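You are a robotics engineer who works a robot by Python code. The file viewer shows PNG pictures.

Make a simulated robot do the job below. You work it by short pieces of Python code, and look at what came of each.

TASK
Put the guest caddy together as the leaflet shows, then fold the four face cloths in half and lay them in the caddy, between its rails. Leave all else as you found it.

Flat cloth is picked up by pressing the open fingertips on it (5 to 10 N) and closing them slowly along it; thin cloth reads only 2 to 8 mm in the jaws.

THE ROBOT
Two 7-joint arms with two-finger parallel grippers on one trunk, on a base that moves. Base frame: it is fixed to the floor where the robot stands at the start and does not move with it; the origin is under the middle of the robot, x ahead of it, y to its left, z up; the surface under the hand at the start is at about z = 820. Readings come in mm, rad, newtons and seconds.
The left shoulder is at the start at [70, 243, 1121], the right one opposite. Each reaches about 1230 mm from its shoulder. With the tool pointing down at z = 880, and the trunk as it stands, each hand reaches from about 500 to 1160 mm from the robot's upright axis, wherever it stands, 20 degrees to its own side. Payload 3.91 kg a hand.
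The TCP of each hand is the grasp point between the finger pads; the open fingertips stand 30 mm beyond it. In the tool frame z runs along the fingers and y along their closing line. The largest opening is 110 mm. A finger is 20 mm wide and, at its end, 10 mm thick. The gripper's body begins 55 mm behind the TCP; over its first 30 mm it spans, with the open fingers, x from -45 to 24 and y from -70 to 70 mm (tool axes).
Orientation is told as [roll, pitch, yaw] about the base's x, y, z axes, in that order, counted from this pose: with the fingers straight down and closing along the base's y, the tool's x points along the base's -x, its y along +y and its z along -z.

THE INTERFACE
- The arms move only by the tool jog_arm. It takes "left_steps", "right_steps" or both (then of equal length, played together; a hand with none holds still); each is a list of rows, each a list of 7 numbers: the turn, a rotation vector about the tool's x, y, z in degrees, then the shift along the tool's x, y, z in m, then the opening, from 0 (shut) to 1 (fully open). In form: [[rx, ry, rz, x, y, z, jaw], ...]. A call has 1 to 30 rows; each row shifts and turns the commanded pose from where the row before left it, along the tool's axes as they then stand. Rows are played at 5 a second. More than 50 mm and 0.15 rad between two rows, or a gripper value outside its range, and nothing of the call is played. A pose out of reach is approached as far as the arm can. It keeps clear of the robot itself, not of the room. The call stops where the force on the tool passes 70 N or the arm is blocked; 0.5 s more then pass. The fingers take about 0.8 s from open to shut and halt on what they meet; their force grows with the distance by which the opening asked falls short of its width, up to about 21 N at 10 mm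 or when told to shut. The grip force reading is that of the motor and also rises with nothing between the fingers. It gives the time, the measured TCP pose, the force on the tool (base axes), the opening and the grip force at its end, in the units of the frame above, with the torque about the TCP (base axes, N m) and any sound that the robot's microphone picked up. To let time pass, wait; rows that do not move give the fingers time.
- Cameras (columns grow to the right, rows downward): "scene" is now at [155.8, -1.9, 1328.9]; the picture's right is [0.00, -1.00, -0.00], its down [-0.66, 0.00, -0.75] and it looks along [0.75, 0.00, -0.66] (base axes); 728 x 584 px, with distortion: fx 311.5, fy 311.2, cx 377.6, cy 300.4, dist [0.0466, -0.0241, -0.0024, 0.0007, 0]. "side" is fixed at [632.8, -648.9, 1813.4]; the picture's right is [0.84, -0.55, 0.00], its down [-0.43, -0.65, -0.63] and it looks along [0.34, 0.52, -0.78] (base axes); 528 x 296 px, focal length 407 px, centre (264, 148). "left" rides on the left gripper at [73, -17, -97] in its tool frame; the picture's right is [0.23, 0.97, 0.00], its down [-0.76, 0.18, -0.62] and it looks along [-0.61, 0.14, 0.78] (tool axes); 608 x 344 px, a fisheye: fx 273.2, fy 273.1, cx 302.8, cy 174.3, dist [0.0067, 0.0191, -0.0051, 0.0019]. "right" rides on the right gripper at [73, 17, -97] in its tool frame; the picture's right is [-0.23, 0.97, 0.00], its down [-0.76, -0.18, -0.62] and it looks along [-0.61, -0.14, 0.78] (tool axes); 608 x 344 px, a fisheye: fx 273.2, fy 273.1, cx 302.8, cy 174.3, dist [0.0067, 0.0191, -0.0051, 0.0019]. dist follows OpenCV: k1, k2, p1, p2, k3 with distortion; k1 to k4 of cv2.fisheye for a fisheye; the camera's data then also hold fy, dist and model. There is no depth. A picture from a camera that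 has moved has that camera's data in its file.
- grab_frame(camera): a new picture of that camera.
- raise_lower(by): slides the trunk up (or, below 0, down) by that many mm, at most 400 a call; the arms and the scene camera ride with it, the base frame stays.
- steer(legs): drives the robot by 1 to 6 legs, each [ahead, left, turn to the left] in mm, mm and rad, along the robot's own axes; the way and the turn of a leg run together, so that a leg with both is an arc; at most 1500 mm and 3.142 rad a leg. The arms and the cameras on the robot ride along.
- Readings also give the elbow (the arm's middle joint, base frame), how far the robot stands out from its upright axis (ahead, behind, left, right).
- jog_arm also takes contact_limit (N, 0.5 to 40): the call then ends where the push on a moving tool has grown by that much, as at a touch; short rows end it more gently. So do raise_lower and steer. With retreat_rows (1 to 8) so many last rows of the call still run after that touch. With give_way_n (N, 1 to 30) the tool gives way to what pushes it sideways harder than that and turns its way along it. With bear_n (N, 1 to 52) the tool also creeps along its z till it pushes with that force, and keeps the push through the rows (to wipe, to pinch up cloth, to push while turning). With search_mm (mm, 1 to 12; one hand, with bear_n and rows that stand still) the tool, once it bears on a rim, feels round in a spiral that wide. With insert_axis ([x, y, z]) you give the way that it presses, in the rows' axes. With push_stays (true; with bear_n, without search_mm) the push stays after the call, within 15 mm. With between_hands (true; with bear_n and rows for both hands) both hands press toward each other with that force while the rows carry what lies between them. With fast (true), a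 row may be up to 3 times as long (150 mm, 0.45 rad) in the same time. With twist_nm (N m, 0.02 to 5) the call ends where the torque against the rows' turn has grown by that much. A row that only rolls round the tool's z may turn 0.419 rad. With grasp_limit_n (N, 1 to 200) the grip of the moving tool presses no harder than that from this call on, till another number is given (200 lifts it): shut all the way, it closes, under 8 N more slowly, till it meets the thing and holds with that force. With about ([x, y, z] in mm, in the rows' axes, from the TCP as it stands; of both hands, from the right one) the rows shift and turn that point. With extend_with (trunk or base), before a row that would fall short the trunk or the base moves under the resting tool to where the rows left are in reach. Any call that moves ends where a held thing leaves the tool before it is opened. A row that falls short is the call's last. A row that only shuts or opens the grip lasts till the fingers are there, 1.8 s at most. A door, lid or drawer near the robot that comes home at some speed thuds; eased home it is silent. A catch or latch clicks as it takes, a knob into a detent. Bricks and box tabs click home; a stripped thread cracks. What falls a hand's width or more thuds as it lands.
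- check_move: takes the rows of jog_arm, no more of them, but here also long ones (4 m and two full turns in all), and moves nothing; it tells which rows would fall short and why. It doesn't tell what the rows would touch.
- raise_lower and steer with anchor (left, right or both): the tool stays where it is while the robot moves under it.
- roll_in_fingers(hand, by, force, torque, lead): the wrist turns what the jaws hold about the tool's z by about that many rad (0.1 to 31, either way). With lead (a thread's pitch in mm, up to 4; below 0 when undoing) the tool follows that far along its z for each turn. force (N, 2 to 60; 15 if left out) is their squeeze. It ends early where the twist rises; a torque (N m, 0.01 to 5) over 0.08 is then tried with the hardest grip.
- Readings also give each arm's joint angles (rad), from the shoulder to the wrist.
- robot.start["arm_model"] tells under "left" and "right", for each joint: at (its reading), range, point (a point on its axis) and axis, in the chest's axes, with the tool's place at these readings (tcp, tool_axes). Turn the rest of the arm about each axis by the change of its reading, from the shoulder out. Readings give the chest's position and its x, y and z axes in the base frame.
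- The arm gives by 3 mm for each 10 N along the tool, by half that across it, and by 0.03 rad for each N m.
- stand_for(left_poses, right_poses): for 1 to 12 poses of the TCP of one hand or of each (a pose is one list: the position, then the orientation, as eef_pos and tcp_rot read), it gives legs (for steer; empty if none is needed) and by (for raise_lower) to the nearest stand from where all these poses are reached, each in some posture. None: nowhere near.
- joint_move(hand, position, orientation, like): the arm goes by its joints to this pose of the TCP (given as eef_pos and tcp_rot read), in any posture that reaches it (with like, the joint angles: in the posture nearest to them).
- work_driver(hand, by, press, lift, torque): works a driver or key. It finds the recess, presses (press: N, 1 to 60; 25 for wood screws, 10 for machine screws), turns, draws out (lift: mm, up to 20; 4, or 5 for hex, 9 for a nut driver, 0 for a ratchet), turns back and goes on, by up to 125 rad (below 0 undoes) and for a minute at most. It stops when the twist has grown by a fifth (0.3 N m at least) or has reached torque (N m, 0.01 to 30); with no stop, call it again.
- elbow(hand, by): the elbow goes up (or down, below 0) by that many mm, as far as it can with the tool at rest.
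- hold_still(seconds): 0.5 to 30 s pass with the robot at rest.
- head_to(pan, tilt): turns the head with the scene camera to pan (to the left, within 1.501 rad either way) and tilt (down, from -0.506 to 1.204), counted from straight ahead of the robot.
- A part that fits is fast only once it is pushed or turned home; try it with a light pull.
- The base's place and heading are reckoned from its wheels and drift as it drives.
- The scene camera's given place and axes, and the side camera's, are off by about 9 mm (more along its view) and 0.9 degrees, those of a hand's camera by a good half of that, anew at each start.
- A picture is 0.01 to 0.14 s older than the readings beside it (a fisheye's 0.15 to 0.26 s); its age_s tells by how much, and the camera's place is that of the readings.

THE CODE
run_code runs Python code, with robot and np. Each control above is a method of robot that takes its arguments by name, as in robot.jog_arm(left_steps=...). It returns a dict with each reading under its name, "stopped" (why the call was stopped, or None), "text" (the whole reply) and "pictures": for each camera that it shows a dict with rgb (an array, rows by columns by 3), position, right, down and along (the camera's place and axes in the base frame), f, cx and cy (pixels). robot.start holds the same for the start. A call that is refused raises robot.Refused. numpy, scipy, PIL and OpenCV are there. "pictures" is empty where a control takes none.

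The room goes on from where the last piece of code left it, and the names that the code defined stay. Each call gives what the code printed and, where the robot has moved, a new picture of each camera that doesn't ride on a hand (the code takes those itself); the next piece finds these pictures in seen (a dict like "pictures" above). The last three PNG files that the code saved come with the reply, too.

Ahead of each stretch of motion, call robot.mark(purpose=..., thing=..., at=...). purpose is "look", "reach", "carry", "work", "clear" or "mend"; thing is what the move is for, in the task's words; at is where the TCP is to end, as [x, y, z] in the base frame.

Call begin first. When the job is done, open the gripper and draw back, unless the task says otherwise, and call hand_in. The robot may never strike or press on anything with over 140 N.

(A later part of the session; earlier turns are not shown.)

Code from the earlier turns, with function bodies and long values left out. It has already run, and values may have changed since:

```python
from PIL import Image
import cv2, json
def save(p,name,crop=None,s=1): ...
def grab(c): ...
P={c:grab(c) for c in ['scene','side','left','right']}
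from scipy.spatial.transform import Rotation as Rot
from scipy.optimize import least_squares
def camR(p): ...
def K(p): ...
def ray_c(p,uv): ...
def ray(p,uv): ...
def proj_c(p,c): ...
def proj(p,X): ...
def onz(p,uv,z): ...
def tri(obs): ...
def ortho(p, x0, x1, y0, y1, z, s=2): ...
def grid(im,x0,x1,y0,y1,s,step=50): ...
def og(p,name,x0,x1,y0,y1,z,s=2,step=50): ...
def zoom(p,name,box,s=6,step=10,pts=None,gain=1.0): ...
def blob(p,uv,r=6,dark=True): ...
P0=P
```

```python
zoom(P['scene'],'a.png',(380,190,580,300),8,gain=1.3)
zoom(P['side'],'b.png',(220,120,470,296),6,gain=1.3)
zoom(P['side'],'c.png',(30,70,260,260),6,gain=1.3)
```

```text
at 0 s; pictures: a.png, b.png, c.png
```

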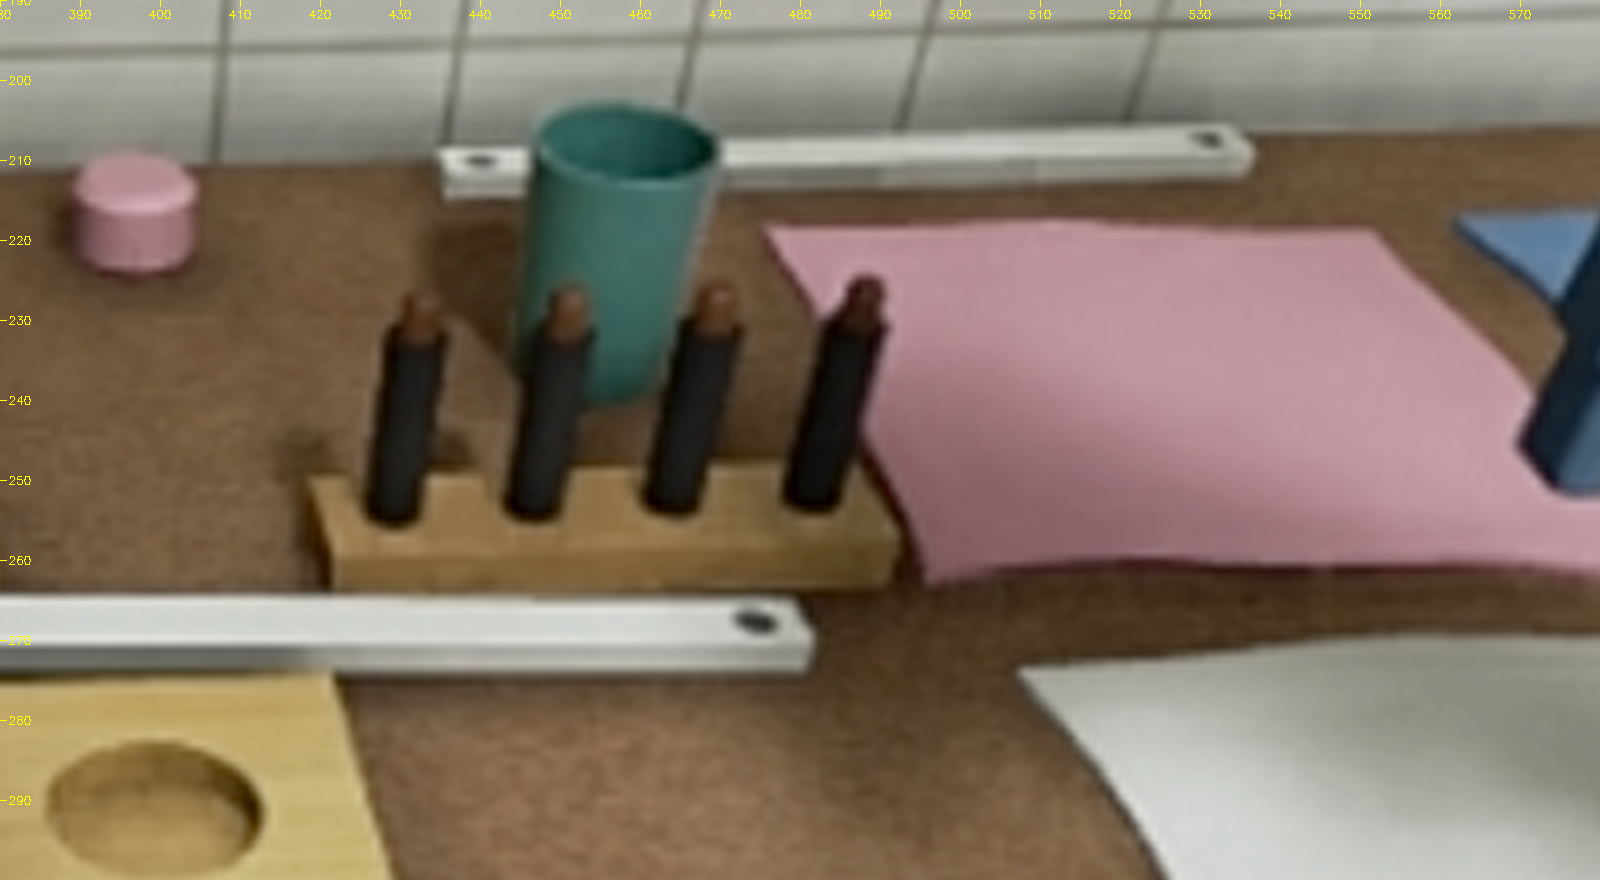

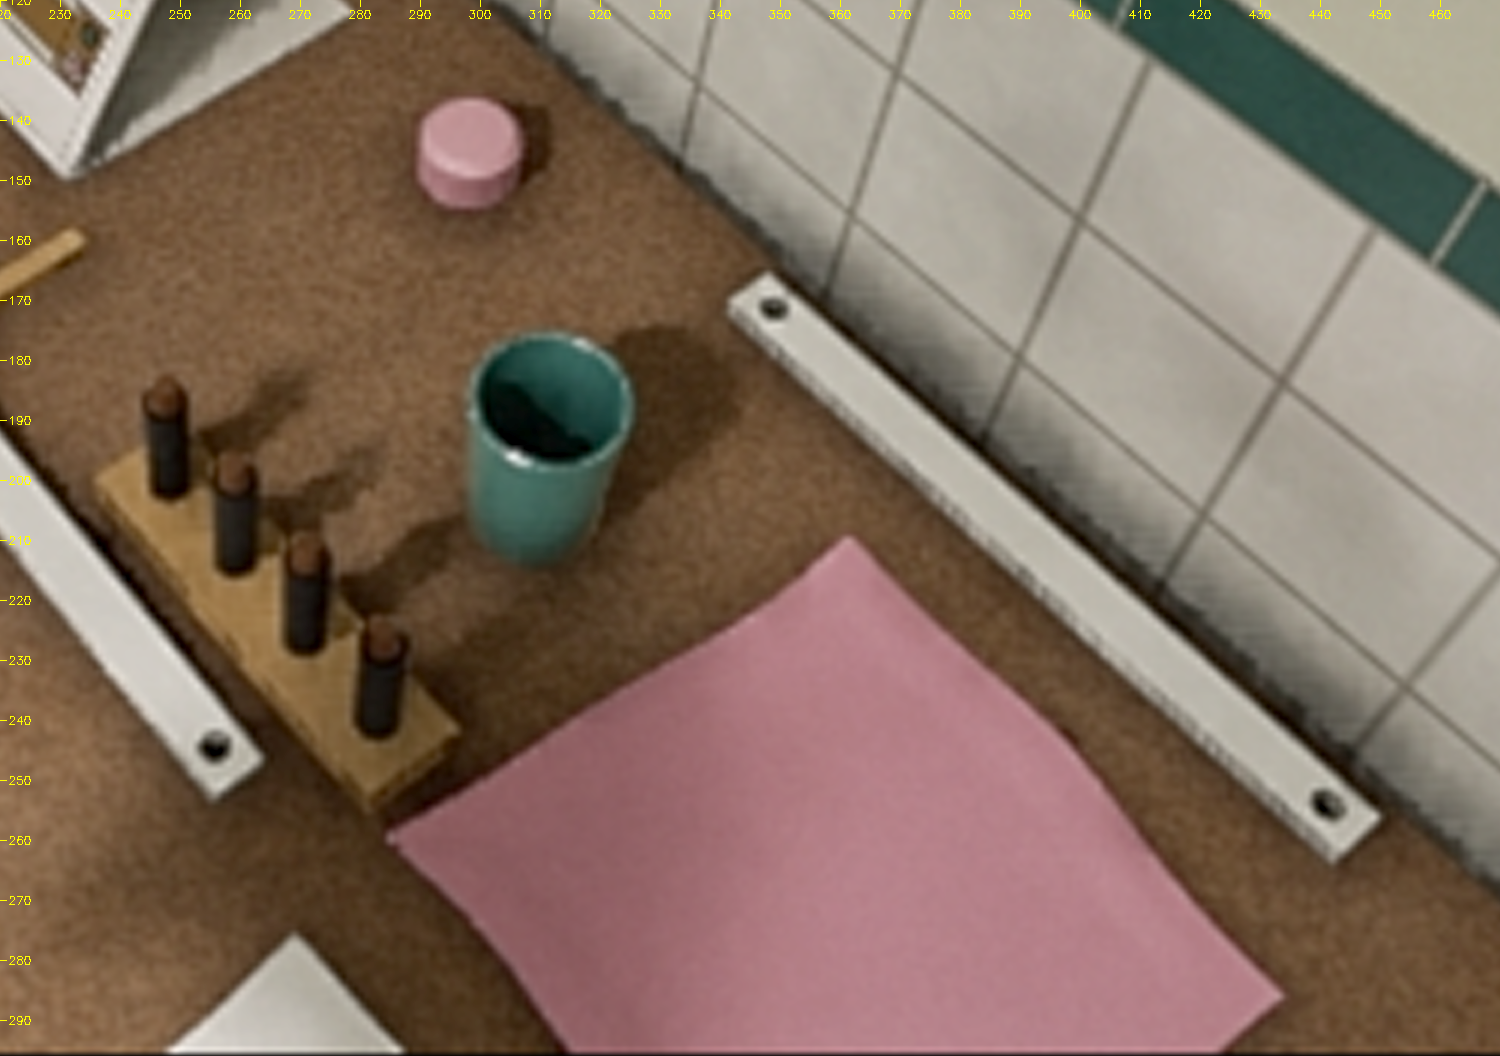

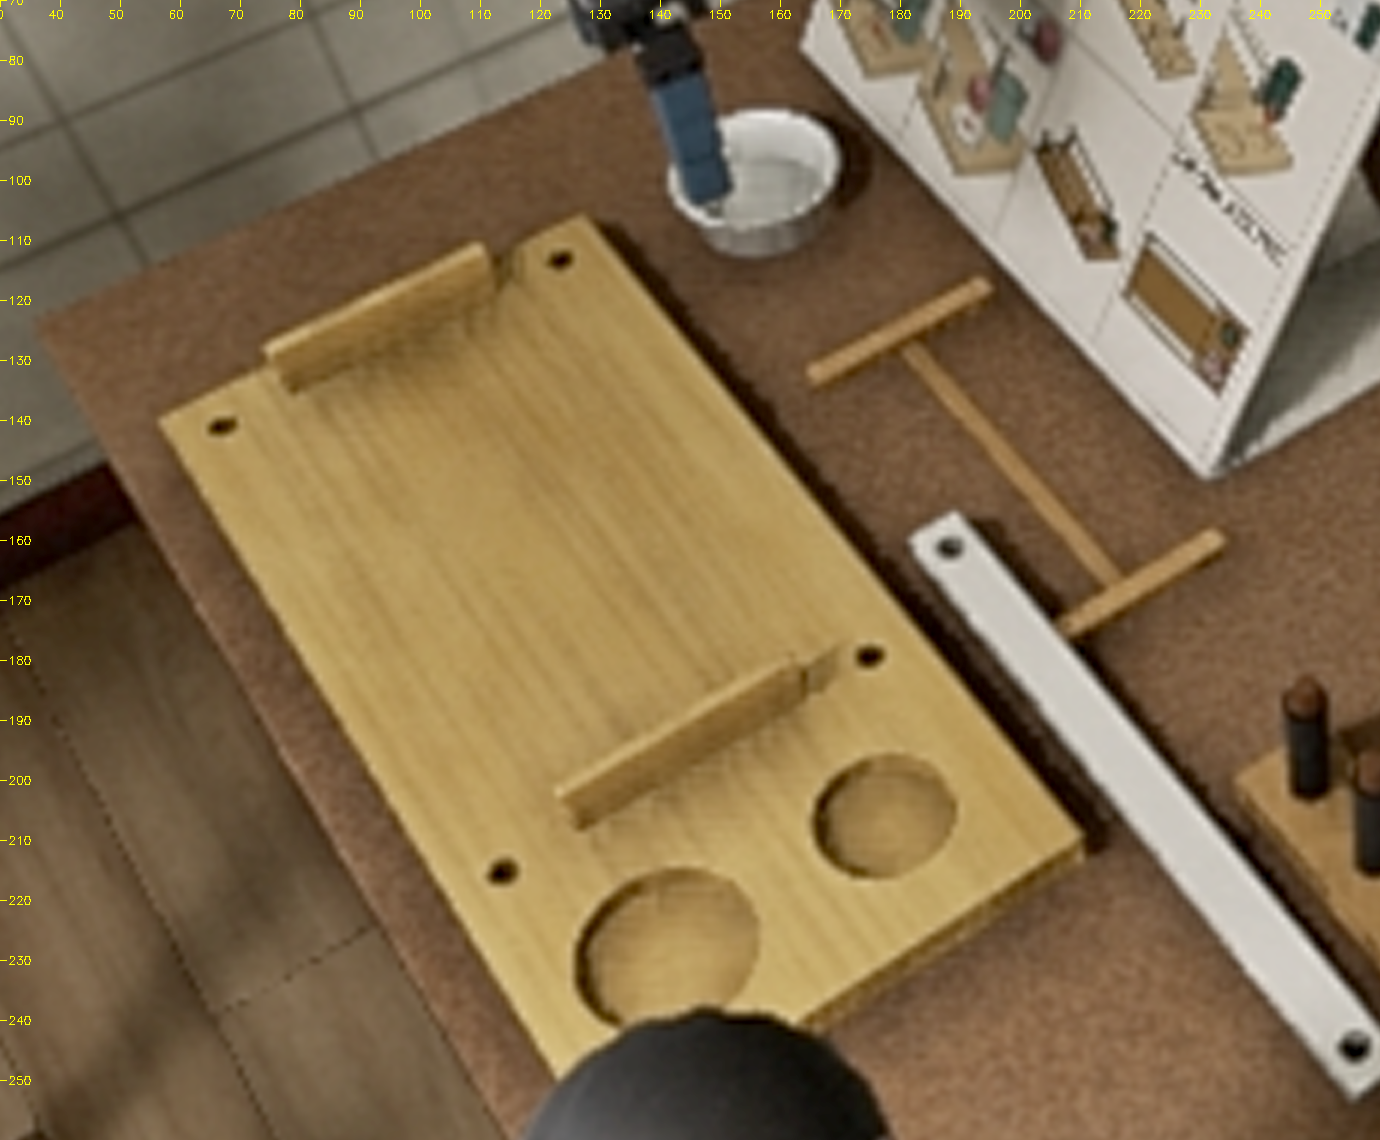

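```python
R0=np.diag([-1.,1,-1])
def toolR(rpy): return Rot.from_euler('xyz',rpy).as_matrix()@R0
st=robot.start
def pose(r,h): return np.array(r[h+'_eef_pos'],float),toolR(r[h+'_tcp_rot'])
for h in ['left','right']:
    t,Rm=pose(st,h)
    print(h,'cam in tool',(P[h]['position']-t)@Rm, camR(P[h])@Rm)
    pts=np.array([[x,y,30] for y in (-55,55) for x in (10,-10)])
    W=t+pts@Rm.T
    print(proj(P[h],W)); print('scene',proj(P['scene'],W)); print('side',proj(P['side'],W))
a=zoom(P['right'],None,(120,80,320,240),5)
b=zoom(P['right'],None,(30,80,200,260),5)
zoom(P['right'],'a.png',(30,20,370,260),4.5)
zoom(P['scene'],'b.png',(540,190,728,360),8,gain=1.3)
zoom(P['scene'],'c.png',(180,130,400,370),6,gain=1.2)
```

```text
left cam in tool [ 72.89 -16.41 -96.29] [[ 0.22  0.97  0.  ]
 [-0.76  0.18 -0.62]
 [-0.61  0.14  0.78]]
[[202.67 101.63]
 [201.56 134.16]
 [401.15 142.09]
 [387.63 169.41]]
scene [[313.18 189.69]
 [314.66 185.83]
 [258.35 189.19]
 [261.11 185.35]]
side [[145.49 104.34]
 [152.84 101.31]
 [129.39  79.76]
 [136.44  77.04]]
right cam in tool [ 73.42  15.45 -96.92] [[-0.23  0.97  0.  ]
 [-0.76 -0.18 -0.62]
 [-0.61 -0.14  0.78]]
[[207.64 142.24]
 [221.07 169.46]
 [405.27 101.63]
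 [406.37 133.96]]
scene [[640.4  247.17]
 [633.03 240.91]
 [572.33 247.59]
 [566.89 241.36]]
side [[184.1  350.62]
 [194.49 343.82]
 [158.19 296.65]
 [168.03 290.85]]
at 0 s; pictures: a.png, b.png, c.png
```

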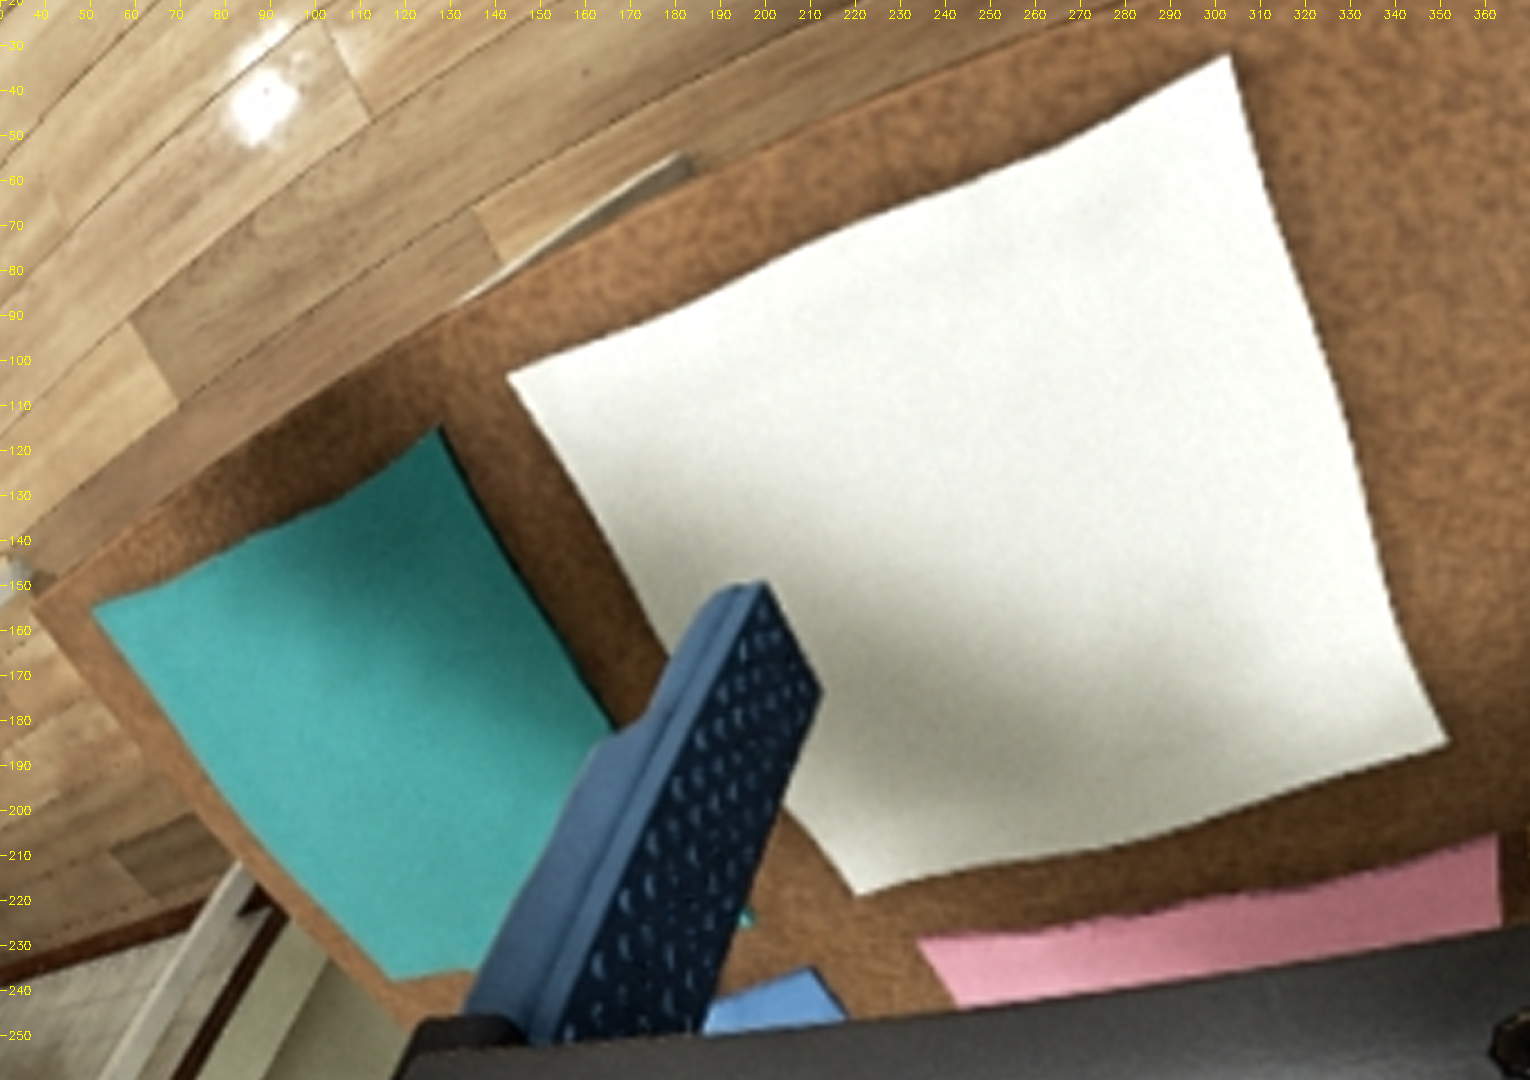

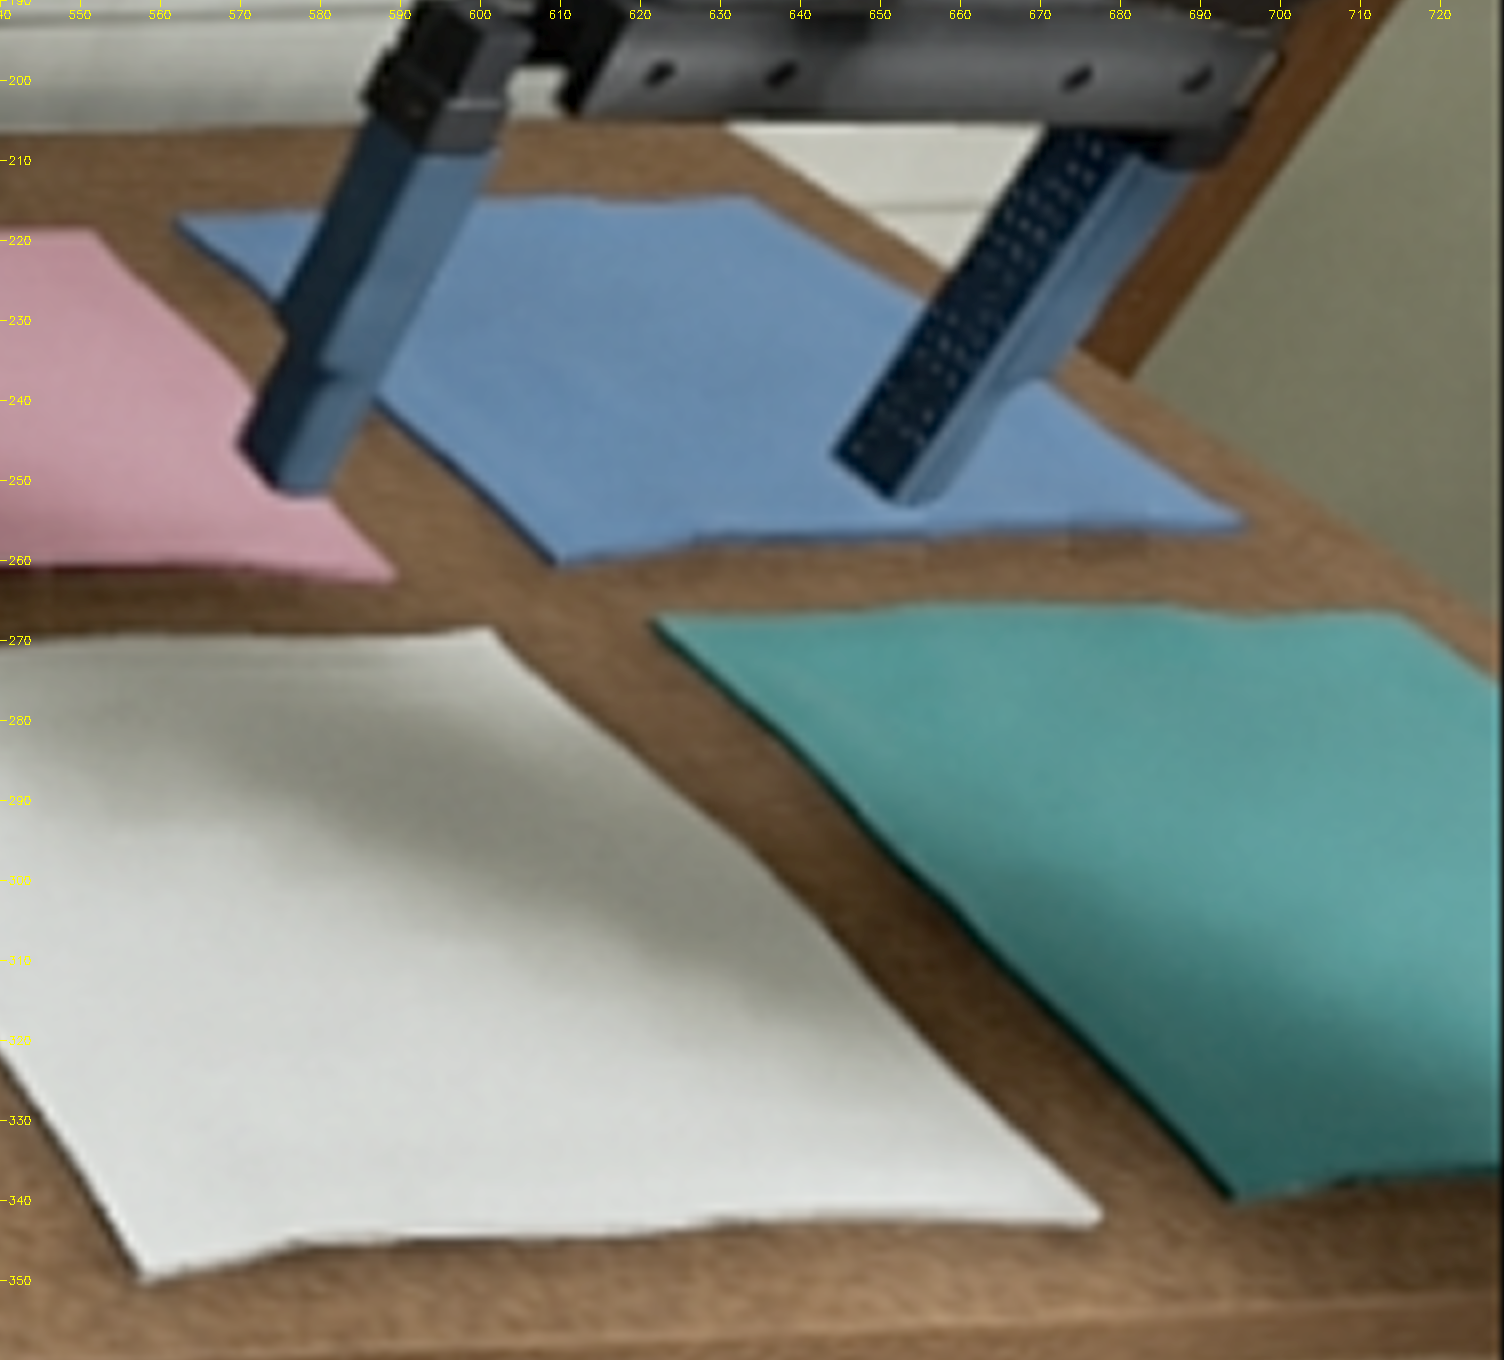

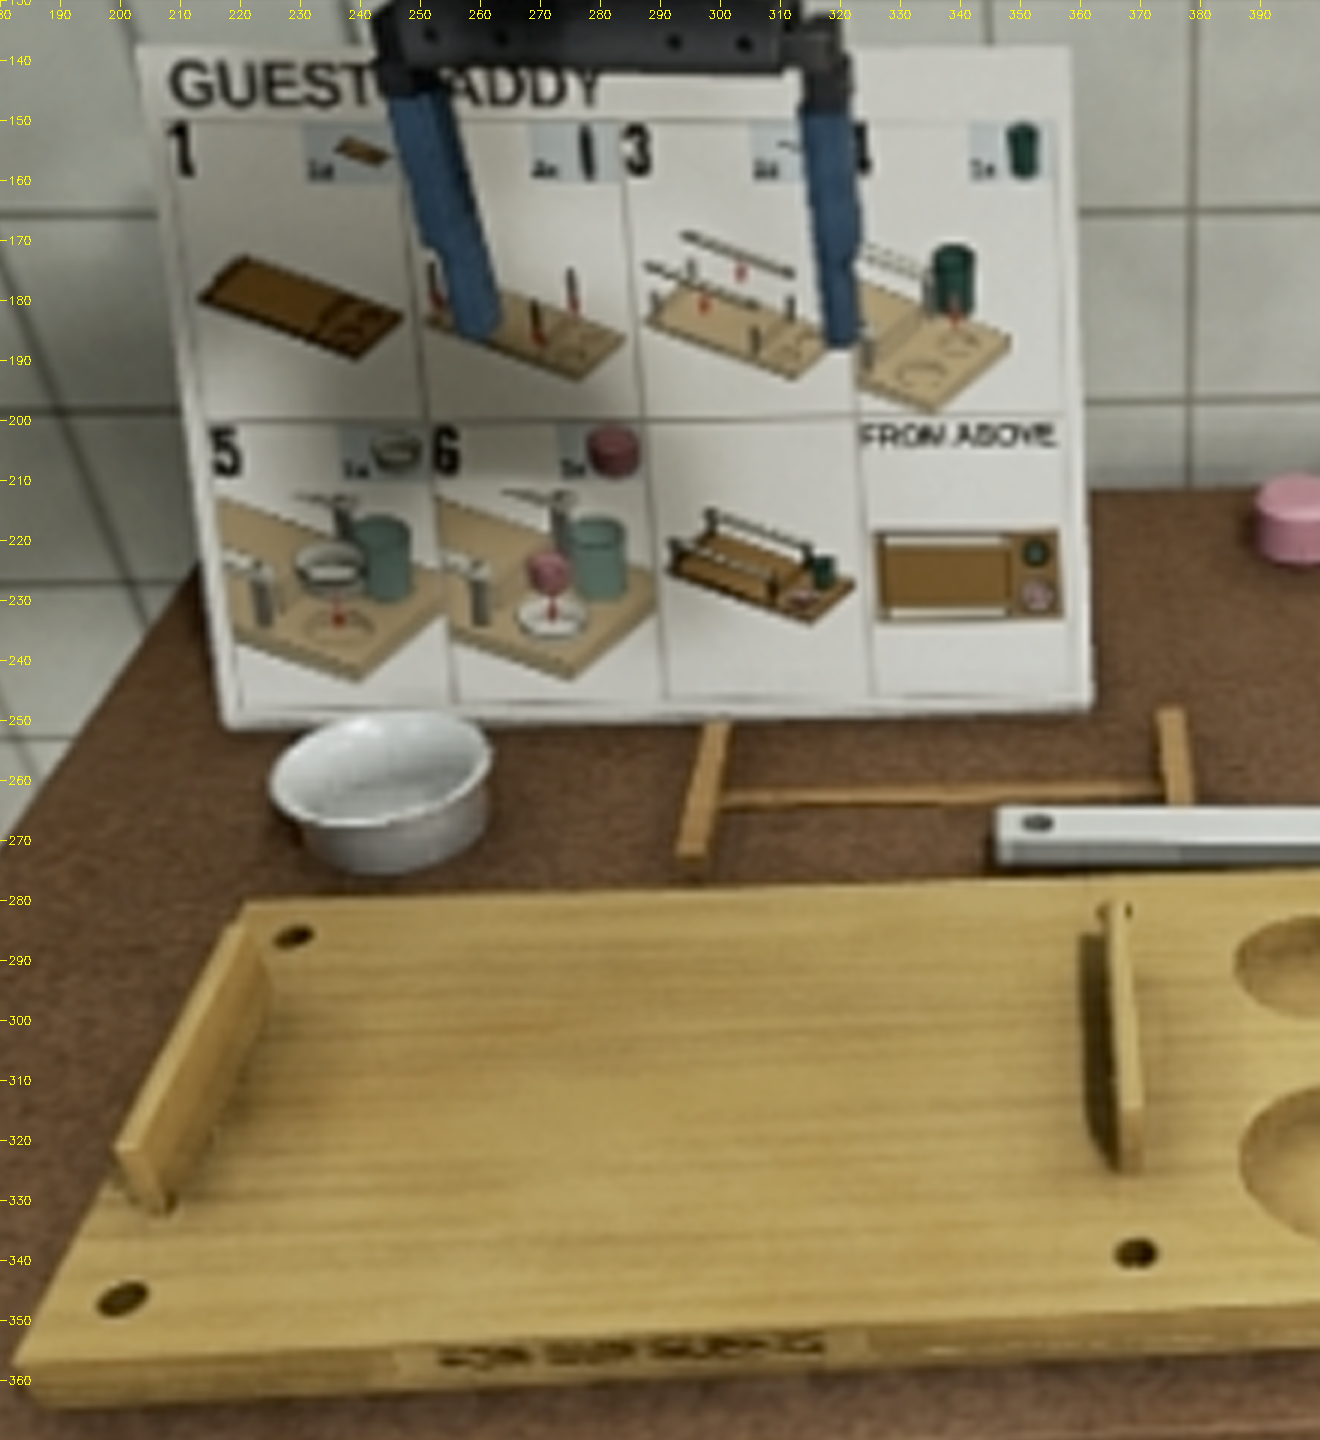

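```python
FR={}  # frame name -> dict(cam, p, poses)
def addframe(name,cam,p,r): FR[name]=dict(cam=cam,p=p,pose={h:pose(r,h) for h in('left','right')})
for c in P0: addframe(c+'0',c,P0[c],st)
OBS=[]  # (frame, point, uv, sigma)
def ob(f,d,sg=0.6):
    for k,uv in d.items(): OBS.append((f,k,np.array(uv,float),sg))
def bl(f,uv,r): return blob(FR[f]['p'],uv,r)
ob('scene0',dict(A=bl('scene0',(200.4,346.4),7),B=bl('scene0',(229,286),5),C=bl('scene0',(369.3,338.8),6),
   r1L=(352.8,267.2),r1R=(474.5,267.6),r2L=(440,210),r2R=(530.8,207.3)),0.35)
ob('scene0',dict(tNL=(182.3,357),tFL=(221,280.5),tFR=(421.5,274.2),tNR=(442.4,344.8),
   wFL=(507,273.4),wFR=(601.6,268.5),wNL=(557.8,350.5),wNR=(678.3,342.5),gFL=(621.3,267.3),gNL=(694.3,340.5),gFR=(715.5,266.6),
   pFL=(475.3,218.2),pFR=(552,218.6),pNL=(496,263),pNR=(590,262.5),bNL=(609.5,260.8),
   H1=(299.8,250.2),H2=(295.3,272),H3=(375,248.2),lfR=(362,248.7),kNL=(421.8,258.8),kFL=(418.3,249.5),kNR=(492.7,257.5)),0.7)
ob('side0',dict(A=bl('side0',(67,141),4),B=bl('side0',(123.4,113.2),4),C=bl('side0',(113.6,215.2),5),D=bl('side0',(175,179.3),4),
   r1L=(188.3,161.2),r1R=(255.7,244.3),r2L=(349,171.3),r2R=(441.3,254)),0.35)
ob('side0',dict(tNL=(56.3,140),tFL=(127.3,105.5),tFR=(210.8,209),wFL=(269.2,275.5),pFL=(361.5,209),pFR=(434.2,286),pNL=(284.2,259.5),
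   H1=(194.3,117),H2=(165.2,132.7),H3=(233.2,159),lfR=(231.5,149.7),kNL=(235.8,200.3),kNR=(281.7,253.5)),0.7)
ob('left0',dict(B=bl('left0',(441,52.3),8),D=bl('left0',(194.5,14.8),8),r1L=(216,62.6),r1R=(49.5,62.7),r2R=(23,191)),0.4)
ob('left0',dict(tFL=(450.2,73.3),tFR=(105.8,36.7),wFL=(23.3,53.3),pNL=(33.5,80.5),H1=(316.2,141.5),H2=(328.2,74.7),lfR=(204.3,136),kNL=(107.6,81),kFL=(112.8,110),kNR=(32.3,84.5)),0.8)
ob('right0',dict(C=bl('right0',(559,13.4),7),D=bl('right0',(548,121),5),r1L=(552.8,146.3),r1R=(401,185)),0.4)
ob('right0',dict(tFR=(484.3,150.8),tNR=(484.2,2.7),wFL=(352,185.2),wFR=(220.8,219),wNL=(303.2,31.5),wNR=(142.5,103.2),gNL=(128,114),gNR=(50.3,155.2),gFR=(117.5,238),gFL=(197.3,225.5),
   pNL=(362.6,205),pNR=(233.6,228.5),bNL=(210.5,234.7),H1=(580.8,168),H2=(592.7,129.3),H3=(514.2,192.8),lfR=(523.7,190.8),kNR=(369.7,205)),0.8)
# tool-fixed points: name '@hand:pt'
ob('left0',{'@left:f--':(202,124),'@left:f-+':(202.3,91.5),'@left:f++':(416.3,137),'@left:f+-':(402,164)},1.0)
ob('right0',{'@right:f--':(212.8,173.5),'@right:f-+':(200,149),'@right:f++':(392.8,109),'@right:f+-':(394.5,138)},1.0)
ob('scene0',{'@right:f--':(644,246.7),'@right:f-+':(651.3,253),'@right:f++':(580.5,251.8),'@left:f-+':(317.8,188),'@left:f++':(261.5,186.5)},0.8)
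ob('side0',{'@left:fo':(148.5,102.5)},1.0)
ob('left0',{'@left:S%d'%(i+1):bl('left0',uv,r) for i,(uv,r) in enumerate([((109.5,229.5),14),((212.5,254.5),16),((453.5,278),12),((509.5,277),10)])},1.5)
ob('right0',{'@right:S%d'%(i+1):bl('right0',uv,r) for i,(uv,r) in enumerate([((131,274),9),((182.5,273.5),10),((371,252.5),13),((454,234),13)])},1.5)
ob('scene0',{'@left:S4':(251.8,136),'@left:S3':(263.5,136.3),'@left:S2':(292.5,137),'@left:S1':(304,137.3),'@right:S4':(622.5,199.2),'@right:S3':(637.8,199.2),'@right:S2':(674.5,199.5),'@right:S1':(689.7,199.8)},0.5)
TP={'f--':([-10,-55,30],0.7),'f-+':([10,-55,30],0.7),'f++':([10,55,30],0.7),'f+-':([-10,55,30],0.7),'fo':([0,-63,29],1.5),
    'S1':([24,-50,-65],15),'S2':([24,-28,-65],15),'S3':([24,28,-65],15),'S4':([24,50,-65],15)}
CAMS=['scene','side','left','right']
CORR={c:np.zeros(6) for c in CAMS}
def corr(p,c,v=None):
    v=CORR[c] if v is None else v
    q=dict(p); Rw=camR(p); U,_,Vt=np.linalg.svd(Rw); Rw=U@Vt
    q['position']=np.array(p['position'],float)+v[:3]@Rw
    Rn=Rot.from_rotvec(v[3:]).as_matrix().T@Rw
    q['right'],q['down'],q['along']=Rn
    return q
PTS={}
GROUPS={'board':['A','B','C','D','tNL','tFL','tFR','tNR'],'cloth':['wFL','wFR','wNL','wNR','gFL','gNL','gFR','gNR','pFL','pFR','pNL','pNR','bNL']}
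EXTRA=[]
def BA(verbose=True):
    global PTS
    names=sorted({k for _,k,_,_ in OBS if k[0]!='@'}); tn=list(TP)
    X0=[]
    for n in names:
        if n in PTS: X0.append(PTS[n]); continue
        o=[(corr(FR[f]['p'],FR[f]['cam']),uv) for f,k,uv,_ in OBS if k==n]
        X0.append(tri(o)[0] if len(o)>1 else onz(o[0][0],o[0][1],830)[0])
    x0=np.r_[np.concatenate([CORR[c] for c in CAMS]),np.ravel(X0),np.ravel([TP[t][0] for t in tn])].astype(float)
    ix={n:i for i,n in enumerate(names)}
    byf={}
    for o in OBS: byf.setdefault(o[0],[]).append(o)
    def res(x,det=False):
        C={c:x[6*i:6*i+6] for i,c in enumerate(CAMS)}
        X=x[24:24+3*len(names)].reshape(-1,3); T=dict(zip(tn,x[24+3*len(names):].reshape(-1,3)))
        out=[];D=[]
        for f,os in byf.items():
            F=FR[f]; q=corr(F['p'],F['cam'],C[F['cam']]); W=[]
            for _,k,uv,sg in os:
                if k[0]=='@':
                    h,n=k[1:].split(':'); t,Rm=F['pose'][h]; W.append(t+Rm@T[n])
                else: W.append(X[ix[k]])
            e=proj(q,W)-np.array([o[2] for o in os]); out.append((e/np.array([o[3] for o in os])[:,None]).ravel())
            if det: D+=[(f,o[1],ee) for o,ee in zip(os,e)]
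        for c in CAMS:
            s=(7,0.012) if c in('scene','side') else (4,0.007)
            out.append(C[c][:3]/s[0]); out.append(C[c][3:]/s[1])
        for t in tn: out.append((T[t]-TP[t][0])/TP[t][1])
        for g,ns in GROUPS.items():
            z=np.array([X[ix[n],2] for n in ns if n in ix])
            if len(z): out.append((z-z.mean())/(0.3 if g!='cloth' else 1.0))
        Xd={n:X[i] for n,i in ix.items()}
        for fn in EXTRA: out.append(np.atleast_1d(fn(Xd)))
        if det: return C,Xd,T,D
        return np.concatenate(out)
    s=least_squares(res,x0,loss='soft_l1',f_scale=2.0,x_scale='jac')
    C,Xd,T,D=res(s.x,True)
    CORR.update(C); PTS=Xd
    sd=np.sqrt(np.diag(np.linalg.pinv(s.jac.T@s.jac)))
    if verbose:
        print('cost',s.cost,len(s.fun))
        for i,c in enumerate(CAMS): print(c,C[c][:3],np.degrees(C[c][3:]),'sd',sd[6*i:6*i+3],np.degrees(sd[6*i+3:6*i+6]))
        for n in names: print(n,Xd[n],sd[24+3*ix[n]:27+3*ix[n]])
        print({k:v.round(1) for k,v in T.items()})
        print([(f,k,e.round(1)) for f,k,e in D if np.abs(e).max()>1.2])
BA()
```

```text
cost 31.094817309390564 308
scene [-0.52 -0.81 10.95] [ 0.16 -0.39 -1.21] sd [1.73 1.69 0.94] [0.16 0.12 0.07]
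side [ 3.73 -0.76 -6.43] [-0.35  0.15  0.05] sd [3.92 4.49 2.99] [0.22 0.2  0.14]
left [-3.92  1.86 10.55] [-0.26 -0.18 -0.18] sd [0.53 0.61 0.77] [0.2  0.12 0.11]
right [ 4.84 -1.96 -4.81] [0.22 0.42 0.08] sd [0.52 0.63 0.82] [0.18 0.09 0.08]
A [561.67 348.89 844.  ] [1.26 1.35 1.16]
B [750.64 364.65 844.  ] [1.27 1.09 1.15]
C [590.65  19.31 843.98] [0.99 0.91 1.14]
D [779.67  36.05 843.98] [1.14 0.75 1.14]
H1 [942.86 236.54 829.99] [2.27 1.52 2.45]
H2 [833.03 225.47 829.83] [1.7  1.31 2.24]
H3 [962.81  17.22 829.51] [2.66 1.89 2.61]
bNL [ 927.3  -647.28  820.65] [3.4  2.69 1.88]
gFL [ 894.92 -662.38  820.66] [3.16 2.72 1.88]
gFR [ 904.5  -922.28  820.71] [3.61 4.16 1.88]
gNL [ 627.94 -665.28  820.6 ] [1.73 2.18 1.82]
gNR [ 639.44 -927.79  820.72] [2.4  4.92 1.88]
kFL [ 943.17 -108.39  839.55] [2.88 2.13 3.12]
kNL [ 893.24 -114.62  837.12] [1.88 1.39 2.24]
kNR [ 912.05 -315.18  832.61] [2.11 1.28 2.12]
lfR [977.11  56.03 820.6 ] [2.15 1.29 2.24]
pFL [1177.72 -324.32  820.94] [3.24 1.95 1.85]
pFR [1182.1  -586.3   820.84] [3.39 2.24 1.86]
pNL [ 911.29 -327.1   820.23] [1.95 1.25 1.67]
pNR [ 917.39 -588.21  820.7 ] [3.22 2.35 1.87]
r1L [841.15  72.79 844.76] [1.25 0.72 1.3 ]
r1R [ 870.13 -255.86  829.66] [1.5  0.83 1.39]
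r2L [1228.87 -208.85  827.07] [2.83 1.43 2.43]
r2R [1257.37 -538.76  827.37] [3.07 1.92 2.39]
tFL [773.51 392.37 843.97] [1.59 1.48 1.16]
tFR [ 818.32 -105.85  843.96] [1.47 1.07 1.15]
tNL [535.25 370.99 843.99] [1.66 1.82 1.16]
tNR [ 579.16 -127.4   844.  ] [1.25 1.16 1.15]
wFL [ 856.15 -341.6   821.03] [1.8  1.19 1.65]
wFR [ 886.12 -603.47  820.84] [3.01 2.38 1.87]
wNL [ 592.23 -367.33  820.76] [1.3  1.08 1.72]
wNR [ 620.91 -627.54  820.69] [1.64 1.97 1.81]
{'f--': array([ -9.4, -55.4,  30.2]), 'f-+': array([  9.6, -55.6,  29.9]), 'f++': array([ 9.6, 55.4, 29.8]), 'f+-': array([-9.5, 55.5, 30.1]), 'fo': array([ -0.1, -63. ,  29. ]), 'S1': array([ 22.9, -45.6, -63.4]), 'S2': array([ 22.7, -25.2, -63.3]), 'S3': array([ 22.8,  25.1, -63.4]), 'S4': array([ 22.9,  45.8, -63.3])}
[('right0', 'kNR', array([0.6, 3.9]))]
at 0 s; pictures: none, as the robot has not moved
```

```python
Q={c:corr(P0[c],c) for c in CAMS}
# table frame: u along the long side (to the left), v toward wall
ang=np.arctan2(PTS['C'][0]-PTS['A'][0]+PTS['D'][0]-PTS['B'][0],PTS['A'][1]-PTS['C'][1]+PTS['B'][1]-PTS['D'][1]); print(np.degrees(ang))
ev=np.array([np.cos(ang),np.sin(ang),0]); eu=np.array([-np.sin(ang),np.cos(ang),0])
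for k in ['r2L','r2R','r1L','r1R','A','B','C','D','pFL','pFR']: print(k,PTS[k]@ev,PTS[k]@eu)
print('table back edge',onz(Q['side'],[(303,120),(342,160),(469,268)],818)@ev, onz(Q['scene'],[(365,211.4),(430,210.2),(545,206.7),(580,206.2)],818)@ev)
def wallortho(p,v,u0=-900,u1=300,z0=780,z1=1200,s=1.2):
    us=np.arange(u1,u0,-1/s); zs=np.arange(z1,z0,-1/s)
    Z,U=np.meshgrid(zs,us,indexing='ij')
    W=v*ev+U.ravel()[:,None]*eu+Z.ravel()[:,None]*np.array([0,0,1.])
    uv=proj(p,W).astype(np.float32)
    return cv2.remap(p['rgb'],uv[:,0].reshape(Z.shape),uv[:,1].reshape(Z.shape),cv2.INTER_CUBIC)
def hp(im):
    g=im.astype(np.float32).mean(2); return cv2.GaussianBlur(g,(0,0),1.5)-cv2.GaussianBlur(g,(0,0),6)
for v in range(1210,1320,5):
    a=hp(wallortho(Q['scene'],v,-620,-150,880,1080,1)); b=hp(wallortho(Q['side'],v,-620,-150,880,1080,1))
    print(v,round(float((a*b).sum()/np.sqrt((a*a).sum()*(b*b).sum())),3),end=' | ')
Image.fromarray(np.vstack([wallortho(Q['scene'],1260),wallortho(Q['side'],1260)])).save('a.png')
```

```text
5.036013811572443
r2L 1205.797059659184 -315.91875668209406
r2R 1205.2193321343623 -647.0585960028787
r1L 844.2951919757853 -1.3331156221379543
r1R 844.3099825116536 -331.24923737310536
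A 590.133053422506 298.24262499555306
B 779.7536096007148 297.35239201180184
C 590.0627741747697 -32.607736795504785
D 779.823888848451 -32.52838342679433
pFL 1144.7007946875462 -426.45281771045444
pFR 1126.0675584254773 -687.8015602210749
table back edge [1241.06 1225.06 1235.42] [1228.32 1225.72 1226.12 1220.87]
1210 0.017 | 1215 0.003 | 1220 -0.009 | 1225 0.003 | 1230 0.027 | 1235 0.055 | 1240 0.002 | 1245 -0.349 | 1250 -0.11 | 1255 0.945 | 1260 0.481 | 1265 -0.34 | 1270 -0.245 | 1275 -0.048 | 1280 0.009 | 1285 0.01 | 1290 -0.008 | 1295 -0.008 | 1300 0.007 | 1305 0.049 | 1310 0.12 | 1315 0.039 |
at 0 s; pictures: a.png
```

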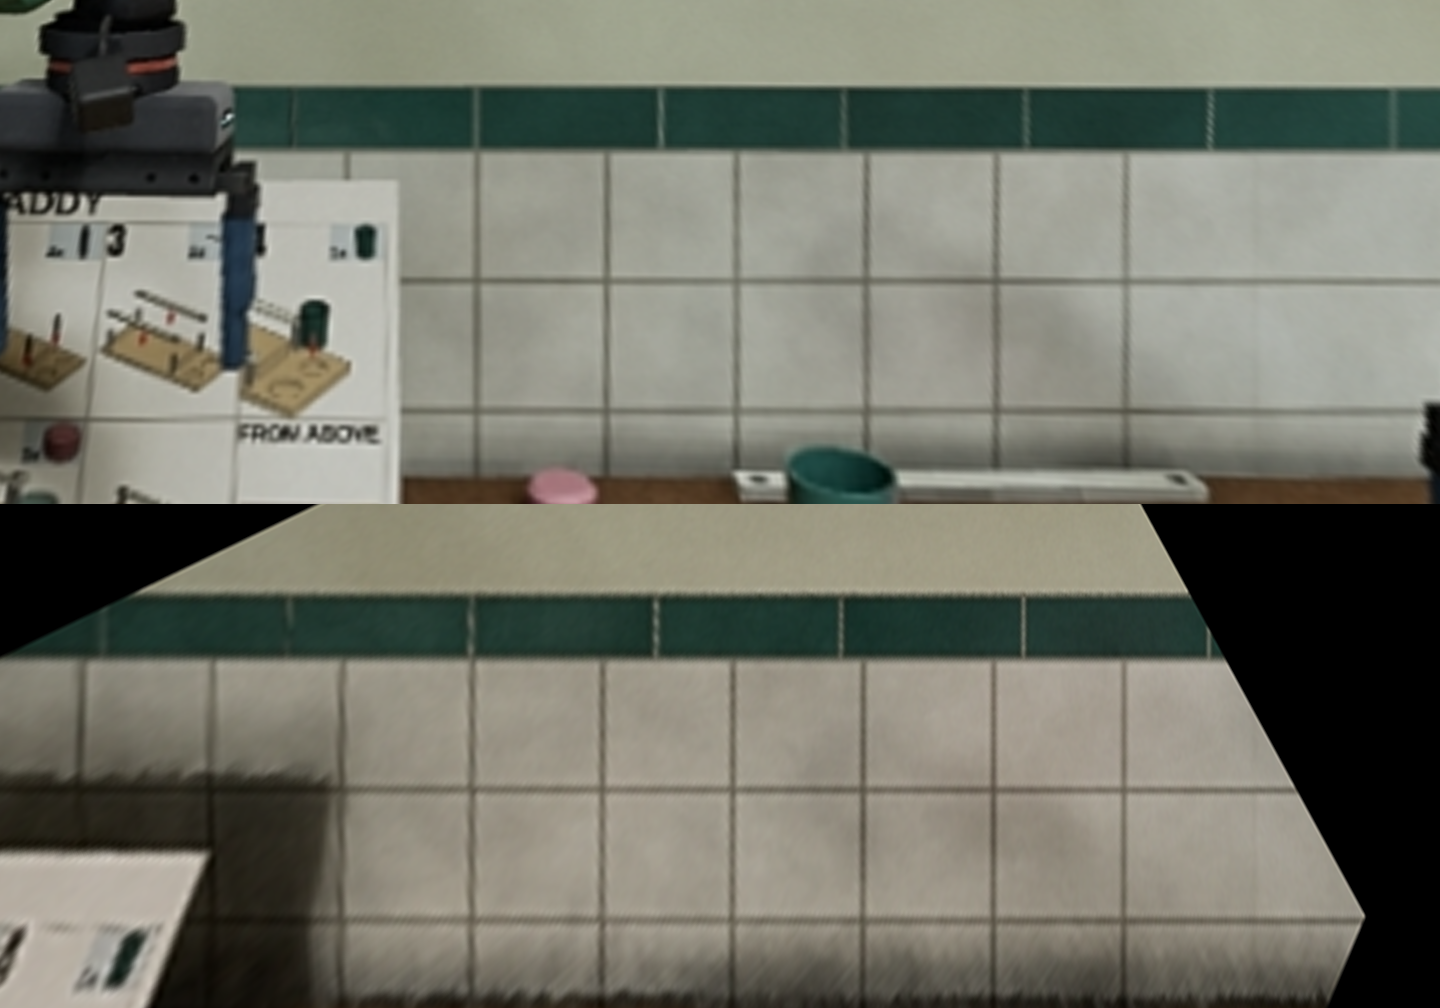

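```python
def circ(c,r,n=48):
    a=np.linspace(0,2*np.pi,n,endpoint=False); return np.c_[c[0]+r*np.cos(a),c[1]+r*np.sin(a),np.full(n,c[2])]
def fitcirc(obs,x0,fixz=None):
    def res(x):
        out=[]
        for p,uvs in obs:
            z=x[2] if fixz is None else fixz
            W=onz(p,uvs,z); out.append(np.hypot(W[:,0]-x[0],W[:,1]-x[1])-x[3])
        if fixz is not None: out.append([x[2]-fixz])
        return np.concatenate(out)
    s=least_squares(res,x0); return s.x,np.abs(s.fun).max()
# tumbler rim (outer)
print('tumbler',fitcirc([(Q['scene'],[(446.7,208.5),(470.2,209),(457.5,202.8),(459,213.7)]),(Q['side'],[(298.3,187),(325.5,187.5),(312,175.5),(311.5,197.7)]),(Q['left'],[(42.2,169),(46,164.2),(69.8,185),(66,192.5),(58,168.5),(52,186)])],[1050,-230,920,35]))
print('dish',fitcirc([(Q['scene'],[(225.2,260.5),(262,256),(248,248.5),(240,267.5)]),(Q['side'],[(141.3,100),(170.2,97),(157,88.2),(156,108.3)]),(Q['left'],[(383.5,126),(440.5,118),(416,95.8),(406,150.3)])],[860,350,860,40]))
print('soap',fitcirc([(Q['scene'],[(389.4,213.3),(404.5,213.5),(397,208.8),(397,217)]),(Q['side'],[(289.8,143.3),(307.2,143.3),(298.5,136.2),(298.5,150)])],[1150,-50,850,25]))
print('soap bottom',onz(Q['scene'],[(397,224)],818),onz(Q['side'],[(298,154.8)],818))
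print('tumbler bottom',onz(Q['scene'],[(455,240.7)],818),onz(Q['side'],[(309,214.5)],818),onz(Q['left'],[(80,138)],818))
print('dish bottom',onz(Q['scene'],[(244,275.3)],818),onz(Q['side'],[(156,112.7)],818),onz(Q['left'],[(405,93)],818))
print('big recess',fitcirc([(Q['scene'],[(386.8,323.5),(425.2,325),(406,311),(407.5,338)]),(Q['right'],[(500.7,46),(541.4,39),(523,15.5),(518.5,70)]),(Q['side'],[(125.6,231),(156.7,227),(143,214.4)])],[640,-60,844,40],844))
print('small recess',fitcirc([(Q['scene'],[(385.8,290.5),(413,291.5),(399,282.7),(400,300)]),(Q['right'],[(502.4,114),(532.7,103),(522,90.5),(512,127.3)]),(Q['side'],[(165.4,207),(189.6,205),(178.5,195.4),(176.5,216.7)])],[750,-50,844,35],844))
tops={'scene':[(432.5,228),(451.3,227.2),(470,226.7),(488.3,226)],'side':[(248,184.3),(259.3,196.5),(271.3,209.7),(283.8,224)],'left':[(69.5,120.5),(47.5,119.7),(29,118.5),(12.3,118)]}
for i in range(4): print('post top',tri([(Q[c],tops[c][i]) for c in tops]))
for i,(a,b) in enumerate(zip([(429.3,253.5),(446.7,252.8),(464.3,252.2),(481.5,251.7)],[(248.5,200.3),(259.5,213),(271,226.3),(283,240.3)])): print('post foot',tri([(Q['scene'],a),(Q['side'],b)]))
print('wall L top',tri([(Q['scene'],(201,321.5)),(Q['side'],(75,128.2))]),tri([(Q['scene'],(219.3,284)),(Q['side'],(110,111)),(Q['left'],(461.5,34))]))
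print('wall R top',tri([(Q['scene'],(368.5,318.7)),(Q['side'],(123.5,202.5)),(Q['right'],(573.6,42.5))]),tri([(Q['scene'],(366,280.3)),(Q['side'],(162.5,180)),(Q['right'],(563.5,112.5))]))
zoom(P0['scene'],'a.png',(220,0,340,200),6,gain=1.6)
zoom(P0['side'],'b.png',(70,0,170,110),10,gain=1.6)
```

```text
tumbler (array([1063.8 , -230.42,  911.  ,   35.5 ]), np.float64(2.8116464181859584))
dish (array([866.92, 367.07, 849.43,  47.03]), np.float64(1.392375355274524))
soap (array([1155.19,  -52.03,  849.38,   27.64]), np.float64(3.017781634079274))
soap bottom [[1136.64  -52.78  818.  ]] [[1142.64  -70.71  818.  ]]
tumbler bottom [[1032.2  -231.84  818.  ]] [[1044.85 -256.5   818.  ]] [[1032.38 -226.11  818.  ]]
dish bottom [[830.3  363.09 818.  ]] [[847.04 335.2  818.  ]] [[831.59 349.18 818.  ]]
big recess (array([637.12, -57.12, 844.  ,  40.96]), np.float64(1.485371224390363))
small recess (array([747.15, -47.37, 844.  ,  33.15]), np.float64(0.9348828987572091))
post top (array([ 923.21, -136.42,  918.3 ]), [array([-0.1,  0.1]), array([0., 0.]), array([-0.2,  0.2])])
post top (array([ 926.87, -185.98,  920.04]), [array([-0.3, -0.1]), array([0. , 0.3]), array([-0.2,  0.1])])
post top (array([ 930.77, -235.6 ,  920.11]), [array([-0.5, -0.1]), array([-0. ,  0.6]), array([-0.4,  0.3])])
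post top (array([ 934.59, -285.24,  920.6 ]), [array([-0.4, -0. ]), array([0. , 0.3]), array([-0.2,  0.1])])
post foot (array([ 921.48, -137.49,  840.18]), [array([-0., -0.]), array([0., 0.])])
post foot (array([ 925.76, -187.49,  840.26]), [array([0.1, 0.1]), array([ 0. , -0.2])])
post foot (array([ 929.79, -237.9 ,  840.43]), [array([0.2, 0.2]), array([ 0. , -0.2])])
post foot (array([ 934.1 , -287.8 ,  839.76]), [array([0.3, 0.3]), array([ 0. , -0.5])])
wall L top (array([599.4 , 353.27, 875.75]), [array([-0.1, -0. ]), array([0., 0.])]) (array([715.05, 362.24, 878.75]), [array([0.1, 0.1]), array([ 0. , -0.1]), array([ 0.1, -0.1])])
wall R top (array([626.36,  23.82, 871.8 ]), [array([-0.7, -1.8]), array([-0.5,  0.1]), array([-2. , -1.5])]) (array([744.99,  32.4 , 875.89]), [array([0.3, 0. ]), array([-0.3, -0.6]), array([-0.7, -0.2])])
at 0 s; pictures: a.png, b.png
```

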